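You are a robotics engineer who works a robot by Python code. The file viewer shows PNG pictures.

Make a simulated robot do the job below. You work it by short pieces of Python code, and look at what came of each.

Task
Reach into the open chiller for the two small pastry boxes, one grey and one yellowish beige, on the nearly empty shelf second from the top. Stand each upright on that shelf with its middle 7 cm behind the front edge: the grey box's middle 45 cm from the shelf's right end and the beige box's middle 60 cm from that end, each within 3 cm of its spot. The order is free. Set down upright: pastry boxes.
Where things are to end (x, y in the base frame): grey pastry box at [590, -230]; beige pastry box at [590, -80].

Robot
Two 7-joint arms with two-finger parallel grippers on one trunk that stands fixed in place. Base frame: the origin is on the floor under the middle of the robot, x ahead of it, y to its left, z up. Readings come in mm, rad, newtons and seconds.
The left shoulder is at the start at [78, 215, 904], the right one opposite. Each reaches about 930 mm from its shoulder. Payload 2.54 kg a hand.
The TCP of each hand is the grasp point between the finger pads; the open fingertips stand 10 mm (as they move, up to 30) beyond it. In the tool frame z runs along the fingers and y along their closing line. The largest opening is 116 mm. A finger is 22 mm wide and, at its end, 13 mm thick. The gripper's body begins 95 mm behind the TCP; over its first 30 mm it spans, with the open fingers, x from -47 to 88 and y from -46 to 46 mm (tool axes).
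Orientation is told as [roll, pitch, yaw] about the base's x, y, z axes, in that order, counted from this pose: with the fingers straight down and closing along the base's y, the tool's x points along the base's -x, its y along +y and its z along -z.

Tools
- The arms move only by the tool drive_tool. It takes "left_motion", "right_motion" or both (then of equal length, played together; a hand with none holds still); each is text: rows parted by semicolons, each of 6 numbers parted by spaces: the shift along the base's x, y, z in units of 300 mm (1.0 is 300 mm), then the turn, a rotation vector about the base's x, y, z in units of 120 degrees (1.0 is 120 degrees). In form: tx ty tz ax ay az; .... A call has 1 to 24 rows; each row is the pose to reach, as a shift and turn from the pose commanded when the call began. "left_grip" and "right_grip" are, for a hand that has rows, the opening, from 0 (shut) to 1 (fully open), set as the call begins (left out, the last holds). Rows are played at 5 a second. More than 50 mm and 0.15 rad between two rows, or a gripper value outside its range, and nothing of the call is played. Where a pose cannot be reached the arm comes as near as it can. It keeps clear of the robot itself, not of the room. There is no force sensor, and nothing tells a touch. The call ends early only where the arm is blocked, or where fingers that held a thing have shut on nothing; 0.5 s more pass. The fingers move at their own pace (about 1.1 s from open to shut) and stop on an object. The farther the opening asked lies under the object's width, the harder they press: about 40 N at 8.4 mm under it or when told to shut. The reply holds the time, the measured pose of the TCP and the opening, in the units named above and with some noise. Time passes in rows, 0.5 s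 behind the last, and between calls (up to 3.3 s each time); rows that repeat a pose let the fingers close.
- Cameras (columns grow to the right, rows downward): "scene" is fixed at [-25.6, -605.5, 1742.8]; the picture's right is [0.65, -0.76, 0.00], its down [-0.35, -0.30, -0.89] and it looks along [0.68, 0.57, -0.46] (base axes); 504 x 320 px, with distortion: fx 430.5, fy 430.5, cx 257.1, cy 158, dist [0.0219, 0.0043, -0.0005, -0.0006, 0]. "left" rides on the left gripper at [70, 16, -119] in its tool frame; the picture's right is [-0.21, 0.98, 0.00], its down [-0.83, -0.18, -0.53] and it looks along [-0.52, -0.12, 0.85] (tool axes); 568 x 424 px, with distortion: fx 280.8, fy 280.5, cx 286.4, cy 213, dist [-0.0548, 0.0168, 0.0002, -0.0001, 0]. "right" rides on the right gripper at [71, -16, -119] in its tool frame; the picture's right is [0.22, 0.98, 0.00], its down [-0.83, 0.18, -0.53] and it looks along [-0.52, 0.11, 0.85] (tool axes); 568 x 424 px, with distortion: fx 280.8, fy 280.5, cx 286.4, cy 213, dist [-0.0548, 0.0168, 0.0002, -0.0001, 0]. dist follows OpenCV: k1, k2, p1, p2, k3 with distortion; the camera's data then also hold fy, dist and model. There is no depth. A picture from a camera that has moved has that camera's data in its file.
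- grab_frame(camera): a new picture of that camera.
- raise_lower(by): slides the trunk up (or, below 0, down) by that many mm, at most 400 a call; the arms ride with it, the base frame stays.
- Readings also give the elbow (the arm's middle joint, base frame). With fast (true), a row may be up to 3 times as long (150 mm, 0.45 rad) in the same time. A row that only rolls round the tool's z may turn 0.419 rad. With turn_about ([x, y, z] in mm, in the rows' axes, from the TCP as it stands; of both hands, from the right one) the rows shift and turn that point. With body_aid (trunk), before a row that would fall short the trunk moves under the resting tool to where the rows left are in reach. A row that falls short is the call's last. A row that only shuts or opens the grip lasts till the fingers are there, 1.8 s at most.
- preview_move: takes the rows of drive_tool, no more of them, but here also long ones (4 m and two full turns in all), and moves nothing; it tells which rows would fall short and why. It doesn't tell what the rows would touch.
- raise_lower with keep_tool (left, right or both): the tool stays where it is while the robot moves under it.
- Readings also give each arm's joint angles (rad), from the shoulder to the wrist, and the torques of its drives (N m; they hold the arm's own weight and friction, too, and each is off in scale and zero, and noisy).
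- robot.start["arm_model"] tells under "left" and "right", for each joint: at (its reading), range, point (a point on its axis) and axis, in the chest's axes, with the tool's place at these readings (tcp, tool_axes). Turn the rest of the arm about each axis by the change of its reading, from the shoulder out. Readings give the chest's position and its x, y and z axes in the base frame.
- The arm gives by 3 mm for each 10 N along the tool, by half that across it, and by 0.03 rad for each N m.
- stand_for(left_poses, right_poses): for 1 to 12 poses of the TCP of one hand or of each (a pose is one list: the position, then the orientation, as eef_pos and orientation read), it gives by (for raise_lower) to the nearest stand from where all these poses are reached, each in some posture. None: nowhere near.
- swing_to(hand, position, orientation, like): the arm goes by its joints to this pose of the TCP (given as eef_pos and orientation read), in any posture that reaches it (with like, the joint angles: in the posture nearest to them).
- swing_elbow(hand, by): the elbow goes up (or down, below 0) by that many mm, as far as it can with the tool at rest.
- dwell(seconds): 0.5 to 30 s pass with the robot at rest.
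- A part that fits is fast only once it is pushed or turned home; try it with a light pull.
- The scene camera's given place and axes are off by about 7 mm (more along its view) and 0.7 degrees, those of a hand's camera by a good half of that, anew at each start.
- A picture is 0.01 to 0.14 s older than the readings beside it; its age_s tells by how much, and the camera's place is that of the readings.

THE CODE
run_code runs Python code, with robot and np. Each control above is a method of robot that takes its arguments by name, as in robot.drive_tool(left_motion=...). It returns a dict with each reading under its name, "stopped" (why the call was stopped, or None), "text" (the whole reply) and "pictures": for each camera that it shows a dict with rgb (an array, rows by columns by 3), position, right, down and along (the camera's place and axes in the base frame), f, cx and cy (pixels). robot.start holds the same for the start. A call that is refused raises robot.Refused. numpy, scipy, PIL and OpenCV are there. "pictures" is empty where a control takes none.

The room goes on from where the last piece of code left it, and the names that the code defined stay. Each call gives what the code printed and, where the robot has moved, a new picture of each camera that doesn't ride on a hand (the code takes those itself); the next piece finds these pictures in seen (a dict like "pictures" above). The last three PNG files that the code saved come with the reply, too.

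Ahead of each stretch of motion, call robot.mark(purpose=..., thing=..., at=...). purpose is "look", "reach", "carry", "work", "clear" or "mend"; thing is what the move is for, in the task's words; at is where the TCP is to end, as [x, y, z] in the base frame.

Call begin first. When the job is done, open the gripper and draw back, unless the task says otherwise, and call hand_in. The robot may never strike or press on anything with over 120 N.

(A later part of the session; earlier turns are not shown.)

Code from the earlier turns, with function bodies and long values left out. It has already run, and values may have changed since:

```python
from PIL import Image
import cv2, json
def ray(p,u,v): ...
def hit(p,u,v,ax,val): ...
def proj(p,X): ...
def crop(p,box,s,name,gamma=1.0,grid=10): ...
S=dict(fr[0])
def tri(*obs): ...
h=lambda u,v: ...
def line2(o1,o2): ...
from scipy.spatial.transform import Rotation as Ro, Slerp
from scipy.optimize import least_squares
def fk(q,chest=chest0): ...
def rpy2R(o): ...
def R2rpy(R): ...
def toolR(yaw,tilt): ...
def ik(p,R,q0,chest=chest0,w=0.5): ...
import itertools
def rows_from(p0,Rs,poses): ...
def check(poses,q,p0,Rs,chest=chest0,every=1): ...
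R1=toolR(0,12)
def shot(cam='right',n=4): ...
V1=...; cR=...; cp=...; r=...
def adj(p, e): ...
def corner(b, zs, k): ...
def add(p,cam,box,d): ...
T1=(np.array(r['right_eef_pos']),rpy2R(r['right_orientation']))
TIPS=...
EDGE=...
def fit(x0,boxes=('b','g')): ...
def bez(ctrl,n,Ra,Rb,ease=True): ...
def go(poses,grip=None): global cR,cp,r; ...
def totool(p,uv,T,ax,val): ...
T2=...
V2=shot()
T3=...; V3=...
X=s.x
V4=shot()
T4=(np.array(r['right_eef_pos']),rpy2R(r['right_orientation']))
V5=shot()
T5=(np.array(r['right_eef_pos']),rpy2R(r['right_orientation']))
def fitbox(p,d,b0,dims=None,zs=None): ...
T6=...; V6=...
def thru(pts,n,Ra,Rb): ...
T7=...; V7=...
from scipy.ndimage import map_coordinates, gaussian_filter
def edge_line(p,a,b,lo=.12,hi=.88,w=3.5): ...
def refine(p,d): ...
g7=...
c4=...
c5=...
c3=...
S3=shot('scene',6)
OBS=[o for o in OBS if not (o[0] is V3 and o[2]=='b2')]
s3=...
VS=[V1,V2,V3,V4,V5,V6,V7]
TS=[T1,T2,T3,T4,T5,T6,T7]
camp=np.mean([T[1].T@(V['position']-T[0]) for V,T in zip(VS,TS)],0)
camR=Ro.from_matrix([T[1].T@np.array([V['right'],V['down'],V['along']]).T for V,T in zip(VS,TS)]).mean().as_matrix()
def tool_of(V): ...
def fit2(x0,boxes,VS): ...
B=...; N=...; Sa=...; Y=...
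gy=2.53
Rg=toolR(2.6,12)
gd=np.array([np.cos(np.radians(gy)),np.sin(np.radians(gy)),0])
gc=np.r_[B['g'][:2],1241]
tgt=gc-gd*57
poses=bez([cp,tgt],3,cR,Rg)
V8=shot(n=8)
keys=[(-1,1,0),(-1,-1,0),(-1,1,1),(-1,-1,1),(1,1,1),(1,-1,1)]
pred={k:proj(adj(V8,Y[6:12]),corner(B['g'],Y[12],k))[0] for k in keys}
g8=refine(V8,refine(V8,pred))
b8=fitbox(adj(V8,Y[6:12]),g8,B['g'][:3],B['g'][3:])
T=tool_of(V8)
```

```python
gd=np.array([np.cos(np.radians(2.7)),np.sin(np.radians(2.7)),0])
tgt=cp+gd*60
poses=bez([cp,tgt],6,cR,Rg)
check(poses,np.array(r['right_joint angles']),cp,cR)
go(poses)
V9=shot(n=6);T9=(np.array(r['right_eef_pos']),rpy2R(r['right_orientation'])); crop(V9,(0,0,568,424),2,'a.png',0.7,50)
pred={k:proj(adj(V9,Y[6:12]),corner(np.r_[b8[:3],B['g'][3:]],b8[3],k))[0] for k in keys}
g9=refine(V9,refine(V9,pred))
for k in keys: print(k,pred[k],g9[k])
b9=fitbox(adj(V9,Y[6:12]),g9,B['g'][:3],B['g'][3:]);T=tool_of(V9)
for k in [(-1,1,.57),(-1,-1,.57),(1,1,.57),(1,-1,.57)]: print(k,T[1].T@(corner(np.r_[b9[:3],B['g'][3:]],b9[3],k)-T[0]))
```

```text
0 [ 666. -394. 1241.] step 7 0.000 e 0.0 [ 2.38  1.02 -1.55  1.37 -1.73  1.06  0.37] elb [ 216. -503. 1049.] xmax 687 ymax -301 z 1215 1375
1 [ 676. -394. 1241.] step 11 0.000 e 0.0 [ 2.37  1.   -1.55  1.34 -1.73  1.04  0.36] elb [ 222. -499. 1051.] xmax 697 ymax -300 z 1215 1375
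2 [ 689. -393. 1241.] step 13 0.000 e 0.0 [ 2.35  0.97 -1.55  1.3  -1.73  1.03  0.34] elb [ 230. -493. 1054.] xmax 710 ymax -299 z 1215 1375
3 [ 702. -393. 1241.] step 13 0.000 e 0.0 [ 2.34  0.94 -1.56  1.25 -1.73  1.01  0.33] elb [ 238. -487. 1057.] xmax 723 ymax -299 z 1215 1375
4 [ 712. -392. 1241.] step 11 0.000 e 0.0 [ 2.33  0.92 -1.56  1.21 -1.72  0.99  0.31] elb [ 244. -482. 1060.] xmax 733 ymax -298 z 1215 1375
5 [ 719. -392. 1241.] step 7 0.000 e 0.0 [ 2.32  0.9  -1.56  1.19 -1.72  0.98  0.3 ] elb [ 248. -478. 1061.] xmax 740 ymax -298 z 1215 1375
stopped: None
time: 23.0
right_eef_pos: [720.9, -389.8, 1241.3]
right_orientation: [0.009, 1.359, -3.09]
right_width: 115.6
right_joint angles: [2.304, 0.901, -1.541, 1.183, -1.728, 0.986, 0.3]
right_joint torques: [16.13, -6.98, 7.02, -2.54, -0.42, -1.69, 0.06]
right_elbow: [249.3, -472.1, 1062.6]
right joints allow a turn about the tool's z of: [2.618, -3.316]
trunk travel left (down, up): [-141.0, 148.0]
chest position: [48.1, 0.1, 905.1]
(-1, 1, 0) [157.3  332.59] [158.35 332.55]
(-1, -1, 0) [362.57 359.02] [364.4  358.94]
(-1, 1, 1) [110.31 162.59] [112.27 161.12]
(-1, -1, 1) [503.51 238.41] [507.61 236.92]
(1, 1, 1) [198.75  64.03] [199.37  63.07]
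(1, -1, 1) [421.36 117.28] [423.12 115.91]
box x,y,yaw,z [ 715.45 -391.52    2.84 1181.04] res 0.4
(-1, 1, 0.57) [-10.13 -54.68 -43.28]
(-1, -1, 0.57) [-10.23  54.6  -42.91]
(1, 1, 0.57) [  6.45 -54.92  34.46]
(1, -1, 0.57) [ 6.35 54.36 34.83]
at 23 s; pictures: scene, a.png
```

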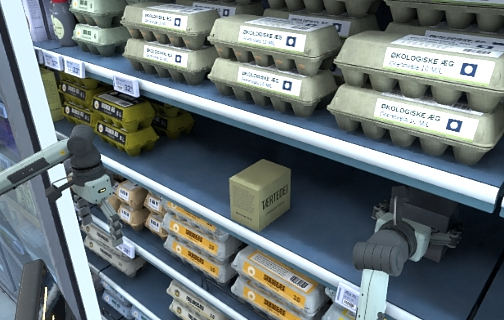

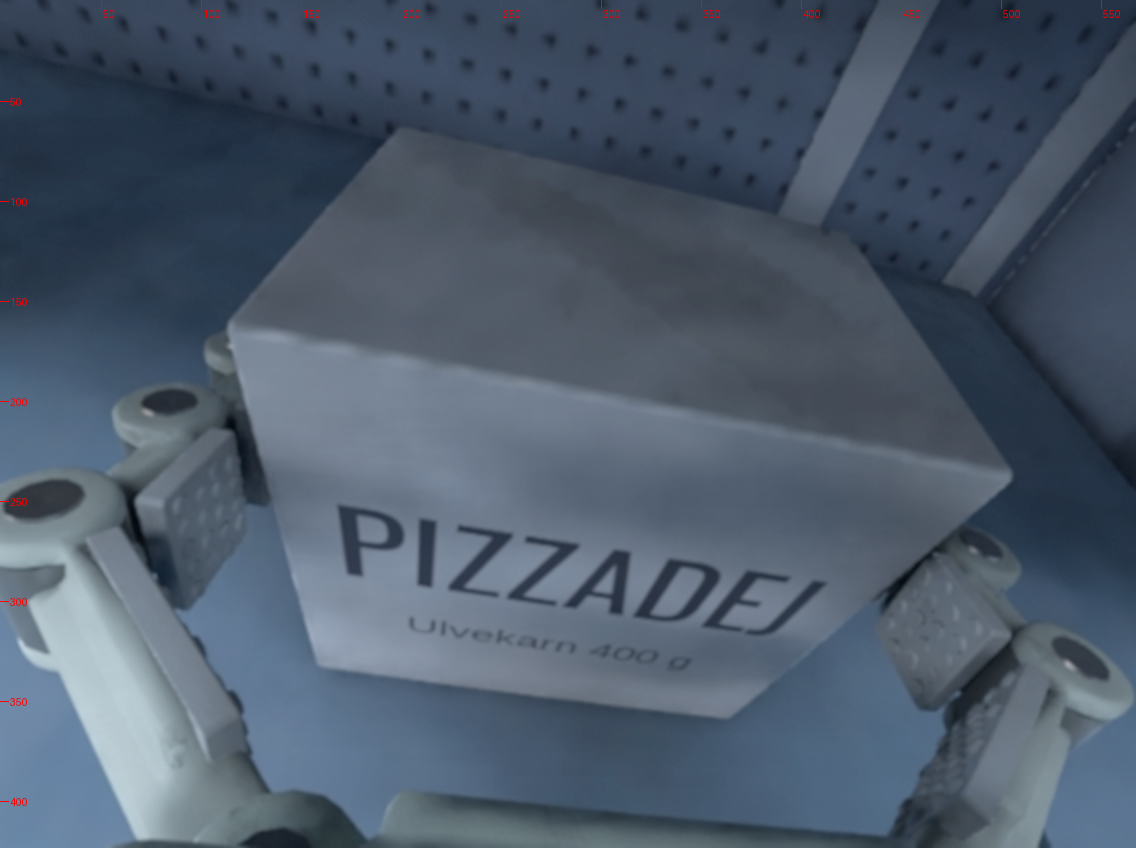

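```python
go([(cp,cR)],grip=102/116)
V10=shot(n=6);T10=(np.array(r['right_eef_pos']),rpy2R(r['right_orientation'])); crop(V10,(0,0,568,424),2,'a.png',0.7,50)
g10=refine(V10,refine(V10,g9))
b10=fitbox(adj(V10,Y[6:12]),g10,B['g'][:3],B['g'][3:]);T=tool_of(V10);print(T[0])
S4=shot('scene',6)
print('beige change',np.abs(S4['rgb'][155:235,225:295].astype(float)-S3['rgb'][155:235,225:295]).mean())
```

```text
stopped: None
time: 24.6
right_eef_pos: [720.2, -390.7, 1240.2]
right_orientation: [0.009, 1.361, -3.088]
right_width: 108.0
right_joint angles: [2.306, 0.902, -1.541, 1.185, -1.73, 0.986, 0.302]
right_joint torques: [15.83, -8.03, 7.31, -2.85, -0.19, -1.58, -0.18]
right_elbow: [248.3, -476.9, 1061.5]
right joints allow a turn about the tool's z of: [2.618, -3.316]
trunk travel left (down, up): [-141.0, 148.0]
chest position: [48.1, 0.0, 905.1]
box x,y,yaw,z [ 717.48 -391.57    2.87 1180.31] res 1.3
[ 720.19 -391.38 1241.44]
beige change 2.7955357142857142
at 25 s; pictures: scene, a.png
```

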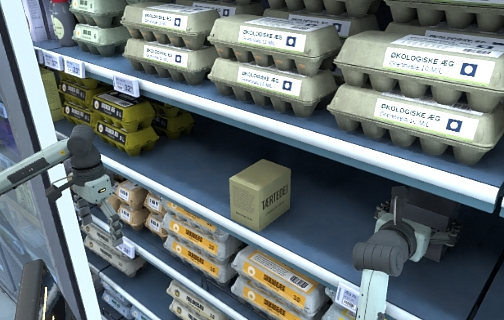

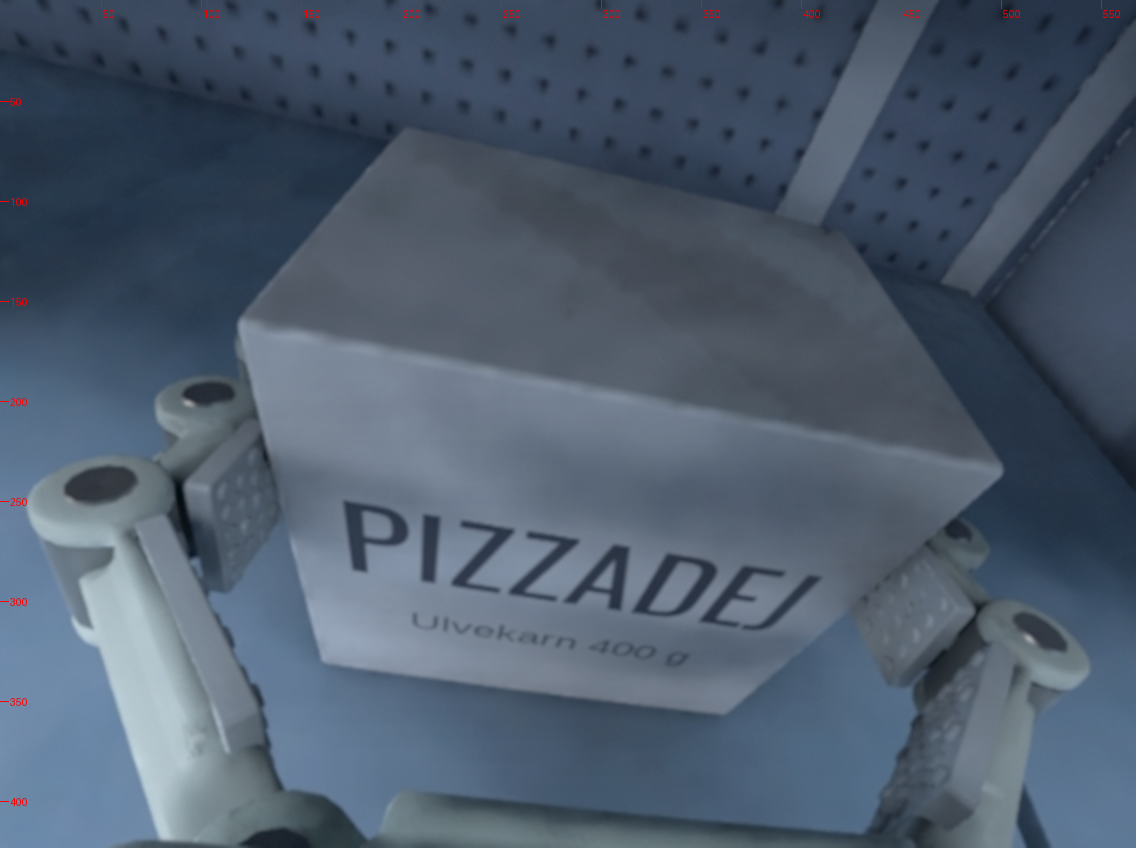

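```python
tgt=np.array([592,-230,1241.0])
poses=bez([cp,cp+[0,0,30],tgt+[0,0,30],tgt],12,cR,R1)
check(poses,np.array(r['right_joint angles']),cp,cR,every=2)
t=robot.preview_move(right_motion=rows_from(cp,cR,poses))['text'];print(t)
if 'every row is in reach' in t:
    robot.mark(purpose='carry',thing='grey pastry box',at=tgt.round().tolist())
    go(poses)
    V11=shot(); crop(V11,(0,0,568,424),2,'a.png',0.7,50)
    g11=refine(V11,refine(V11,g10))
    b11=fitbox(adj(V11,Y[6:12]),g11,[590,-230,0],B['g'][3:])
```

```text
0 [ 716. -388. 1249.] step 9 0.002 e 0.0 [ 2.32  0.89 -1.54  1.18 -1.73  1.    0.31] elb [ 250. -475. 1064.] xmax 737 ymax -294 z 1223 1383
2 [ 697. -363. 1259.] step 18 0.004 e 0.0 [ 2.36  0.89 -1.54  1.26 -1.77  1.05  0.4 ] elb [ 244. -475. 1071.] xmax 717 ymax -269 z 1232 1393
4 [ 670. -329. 1263.] step 23 0.005 e 0.0 [ 2.4   0.89 -1.55  1.38 -1.81  1.11  0.52] elb [ 236. -475. 1077.] xmax 690 ymax -235 z 1237 1397
6 [ 641. -292. 1263.] step 24 0.005 e 0.0 [ 2.44  0.89 -1.55  1.5  -1.85  1.18  0.65] elb [ 230. -474. 1085.] xmax 660 ymax -198 z 1237 1397
8 [ 614. -258. 1259.] step 21 0.004 e 0.0 [ 2.48  0.88 -1.55  1.6  -1.88  1.25  0.77] elb [ 226. -471. 1092.] xmax 633 ymax -164 z 1232 1382
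10 [ 595. -234. 1249.] step 14 0.003 e 0.0 [ 2.5   0.87 -1.55  1.69 -1.89  1.3   0.86] elb [ 223. -470. 1096.] xmax 613 ymax -139 z 1223 1372
11 [ 592. -230. 1241.] step 9 0.002 e 0.0 [ 2.49  0.88 -1.55  1.72 -1.9   1.3   0.89] elb [ 222. -472. 1095.] xmax 610 ymax -135 z 1223 1364
every row is in reach
stopped: None
time: 27.5
right_eef_pos: [592.7, -227.9, 1240.0]
right_orientation: [0.015, 1.361, -3.13]
right_width: 108.0
right_joint angles: [2.512, 0.871, -1.574, 1.723, -1.899, 1.297, 0.895]
right_joint torques: [13.16, -5.63, 7.62, -6.24, -1.42, -1.47, -0.14]
right_elbow: [217.8, -470.9, 1098.3]
right joints allow a turn about the tool's z of: [2.094, -3.84]
trunk travel left (down, up): [-141.0, 148.0]
chest position: [48.2, -0.1, 904.3]
box x,y,yaw,z [ 588.98 -228.01    0.07 1179.23] res 1.5
at 27 s; pictures: scene, a.png
```

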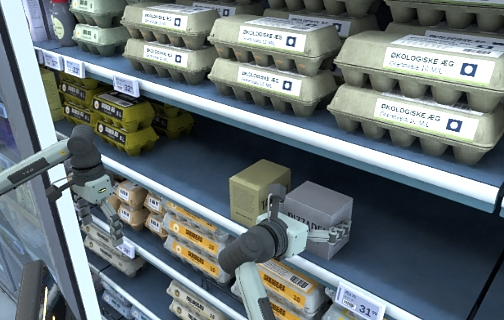

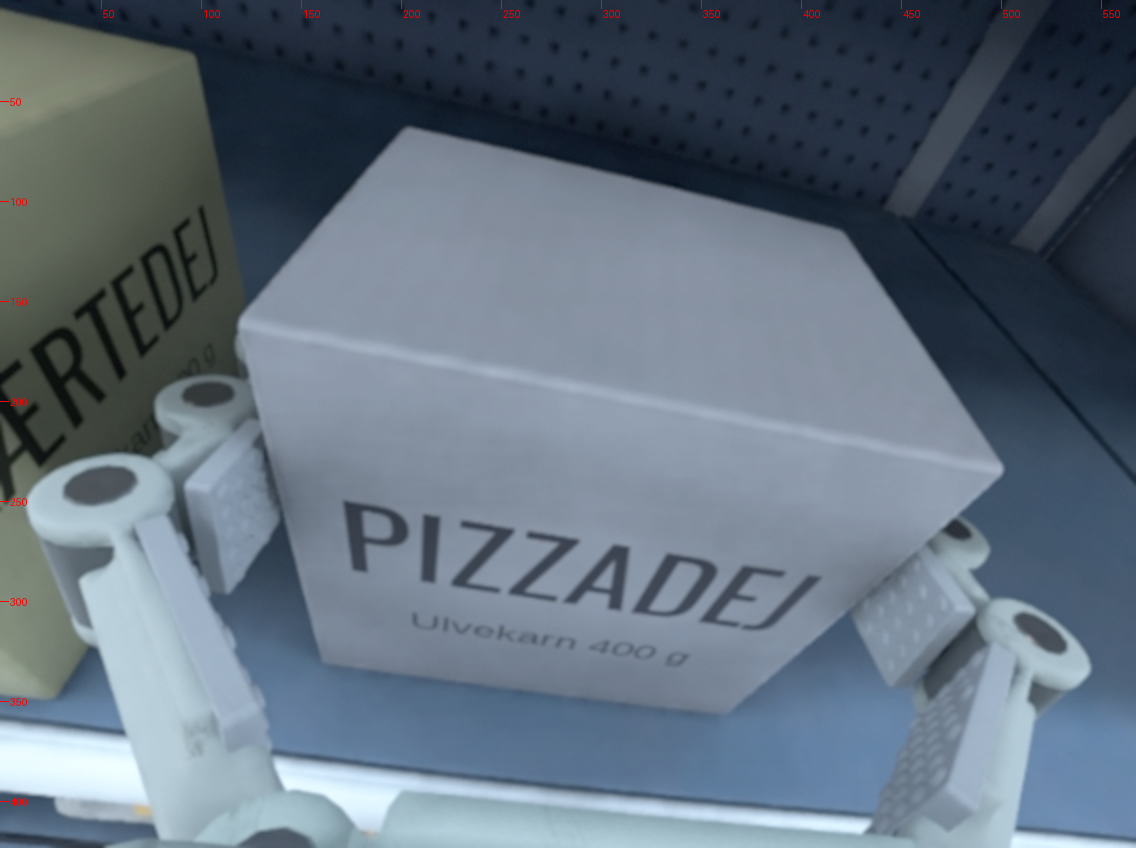

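```python
poses=[(cp+np.array([-d,min(1,d/20),max(0,d-60)*0.15]),R1) for d in (7,17,29,42,57,77,102,127,145,155)]
check(poses,np.array(r['right_joint angles']),cp,cR,every=3)
t=robot.preview_move(right_motion=rows_from(cp,cR,poses))['text'];print(t)
if 'every row is in reach' in t:
    robot.mark(purpose='clear',thing='grey pastry box',at=poses[-1][0].round().tolist())
    go([(cp,cR)],grip=1.0)
    if r['right_width']>114: go(poses)
    V12=shot(n=6); crop(V12,(0,0,568,424),2,'a.png',0.8,50)
    S5=shot('scene',6); crop(S5,(0,0,504,320),3,'b.png',0.9,50)
    dd=np.abs(S5['rgb'].astype(float)-S['rgb']).max(2);Image.fromarray(np.clip(dd*4,0,255).astype(np.uint8)).resize((1008,640)).save('c.png')
```

```text
0 [ 585. -230. 1241.] step 7 0.000 e 0.0 [ 2.52  0.88 -1.57  1.74 -1.89  1.31  0.9 ] elb [ 217. -473. 1096.] xmax 603 ymax -135 z 1223 1364
3 [ 550. -229. 1241.] step 13 0.000 e 0.0 [ 2.56  0.92 -1.55  1.82 -1.86  1.37  0.92] elb [ 202. -482. 1094.] xmax 568 ymax -134 z 1223 1269
6 [ 490. -229. 1247.] step 25 0.000 e 0.0 [ 2.65  0.96 -1.5   1.9  -1.78  1.47  0.94] elb [ 179. -491. 1095.] xmax 508 ymax -134 z 1230 1259
9 [ 437. -229. 1255.] step 10 0.000 e 0.0 [ 2.73  0.98 -1.45  1.95 -1.69  1.57  0.96] elb [ 160. -496. 1097.] xmax 455 ymax -134 
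every row is in reach
stopped: None
time: 28.2
right_eef_pos: [592.0, -228.2, 1240.6]
right_orientation: [0.015, 1.361, -3.13]
right_width: 116.2
right_joint angles: [2.51, 0.873, -1.574, 1.726, -1.899, 1.295, 0.897]
right_joint torques: [11.6, -5.17, 6.69, -5.7, -1.22, -1.17, 0.01]
right_elbow: [220.5, -469.2, 1098.1]
right joints allow a turn about the tool's z of: [2.094, -3.84]
trunk travel left (down, up): [-141.0, 148.0]
chest position: [48.1, 0.0, 904.3]
stopped: None
time: 30.7
right_eef_pos: [436.8, -228.0, 1254.9]
right_orientation: [0.013, 1.362, -3.132]
right_width: 116.2
right_joint angles: [2.677, 0.977, -1.382, 1.951, -1.712, 1.6, 0.956]
right_joint torques: [7.43, -7.19, 4.19, -7.25, -1.26, -0.92, -0.02]
right_elbow: [167.7, -490.6, 1095.8]
right joints allow a turn about the tool's z of: [2.094, -3.84]
trunk travel left (down, up): [-141.0, 148.0]
chest position: [48.2, 0.0, 905.0]
at 31 s; pictures: scene, a.png, b.png, c.png
```

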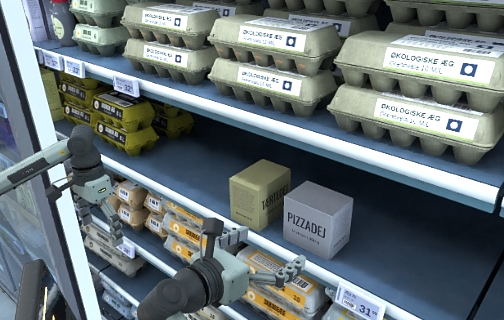

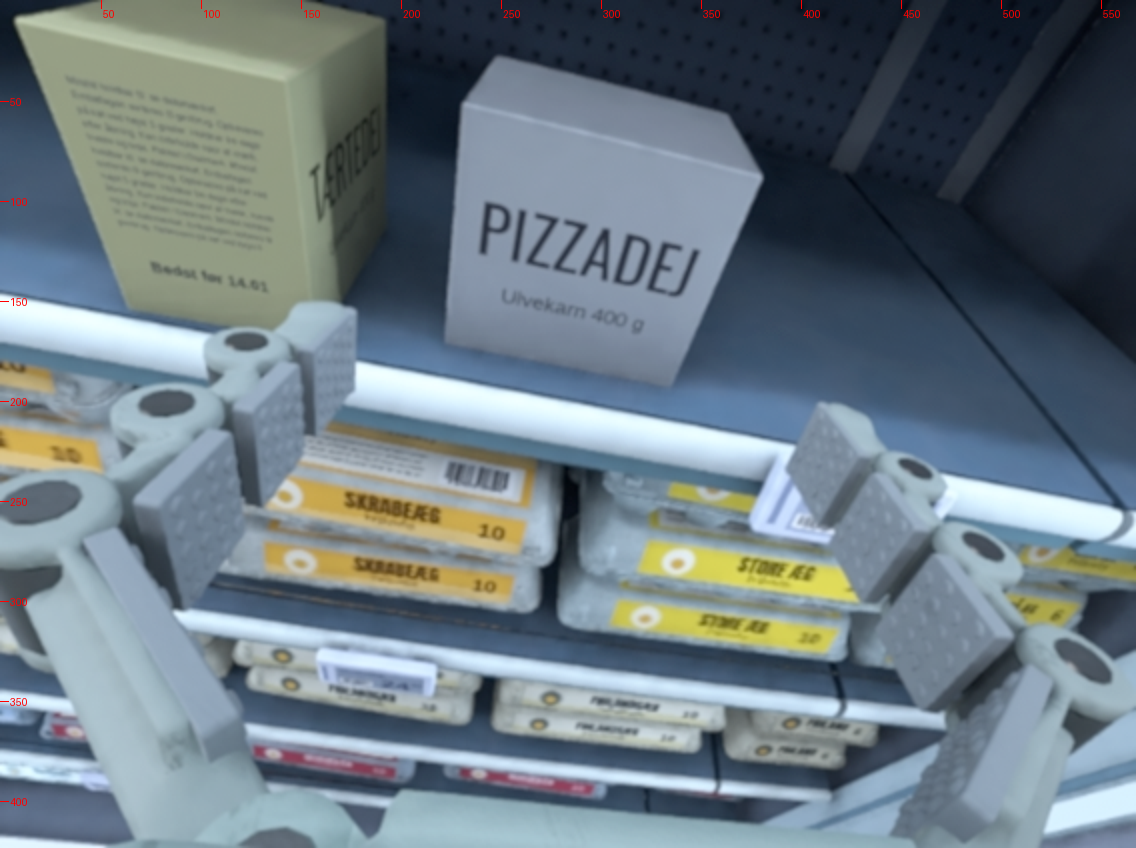

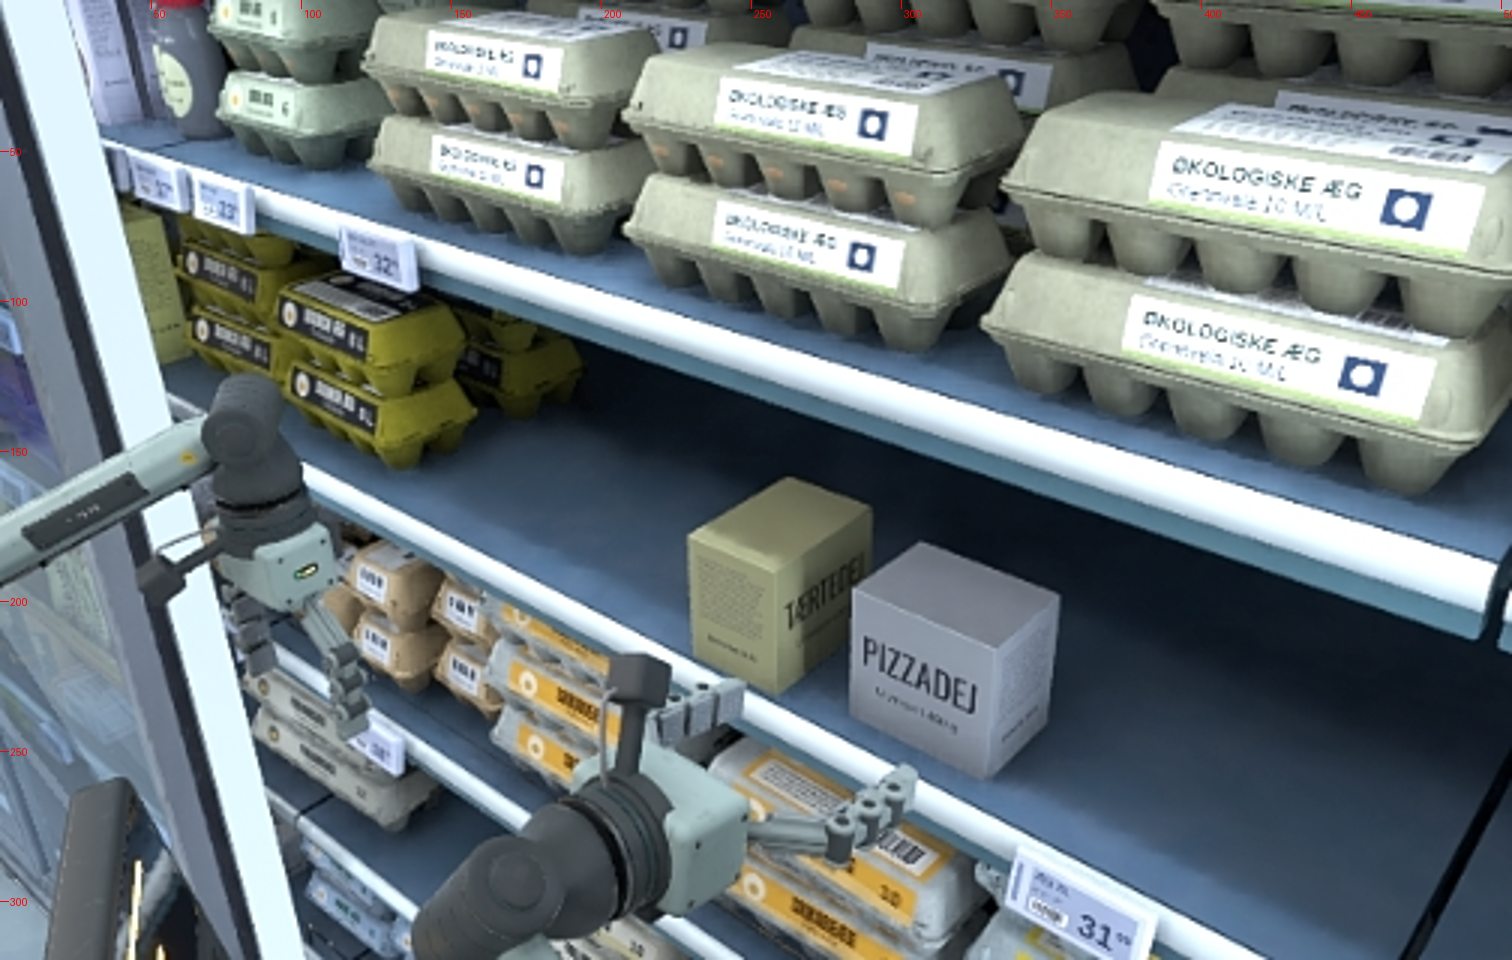

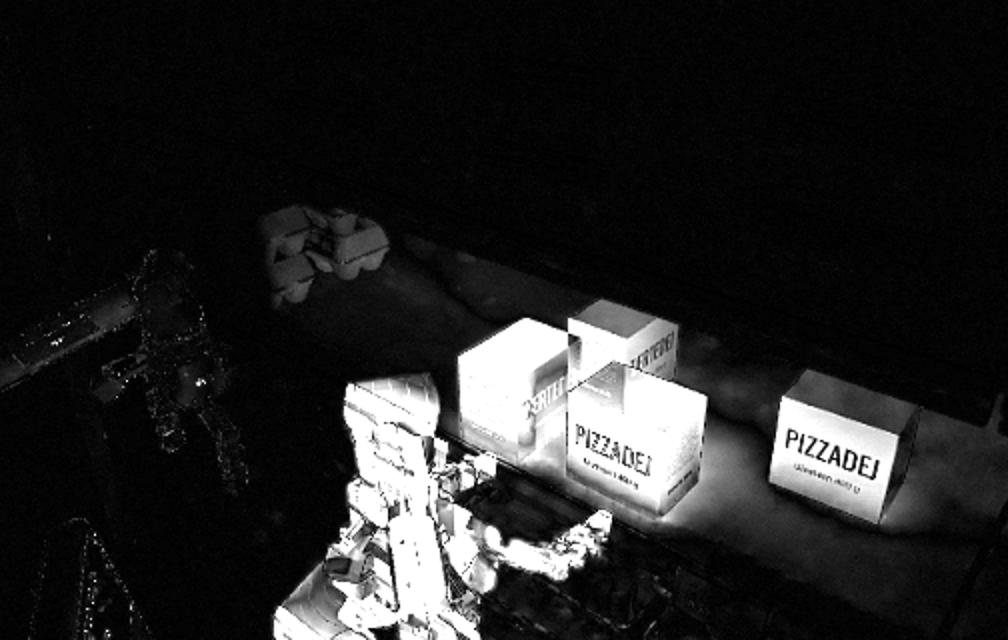

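```python
Va=adj(V12,Y[6:12]);t3=lambda u,v:(u/3-.33,v/3-.33)
print('grey');fitbox(Va,{(-1,1,0):h(444,341),(-1,-1,0):h(672,386),(-1,1,1):h(463,103),(-1,-1,1):h(764,178),(1,1,1):h(497,55),(1,-1,1):h(727,115)},[590,-230,0],B['g'][3:])
fitbox(Sa,{(-1,1,0):t3(850,717),(-1,-1,0):t3(986,781),(-1,1,1):t3(852,590),(1,1,1):t3(922,541),(1,-1,1):t3(1060,596)},[590,-230,0],B['g'][3:])
print('beige');fitbox(Va,{(-1,1,0):h(127,307),(-1,1,1):h(14,18),(-1,-1,1):h(287,80),(1,-1,1):h(387,18),(1,-1,0):h(386,230)},[590,-80,0],B['b'][3:])
fitbox(Sa,{(-1,-1,0):t3(777,696),(-1,1,1):t3(687,535),(1,1,1):t3(788,476),(1,-1,1):t3(872,507)},[590,-80,0],B['b'][3:])
print('front edge',hit(Va,*h(560,397),2,Y[12]),'right end',hit(Va,*h(1050,280),2,Y[12]))
```

```text
grey
box x,y,yaw,z [ 588.77 -228.58    0.08 1180.78] res 1.2
box x,y,yaw,z [ 591.24 -227.22    0.53 1177.  ] res 0.5
beige
box x,y,yaw,z [ 588.41  -80.53    1.   1180.68] res 1.4
box x,y,yaw,z [ 589.93  -78.52    1.66 1178.35] res 0.3
front edge [ 526.83 -229.85 1180.59] right end [ 836.77 -696.88 1180.59]
at 31 s; pictures: none, as the robot has not moved
```

Request:
hand_in()

```text
Handed in.
```

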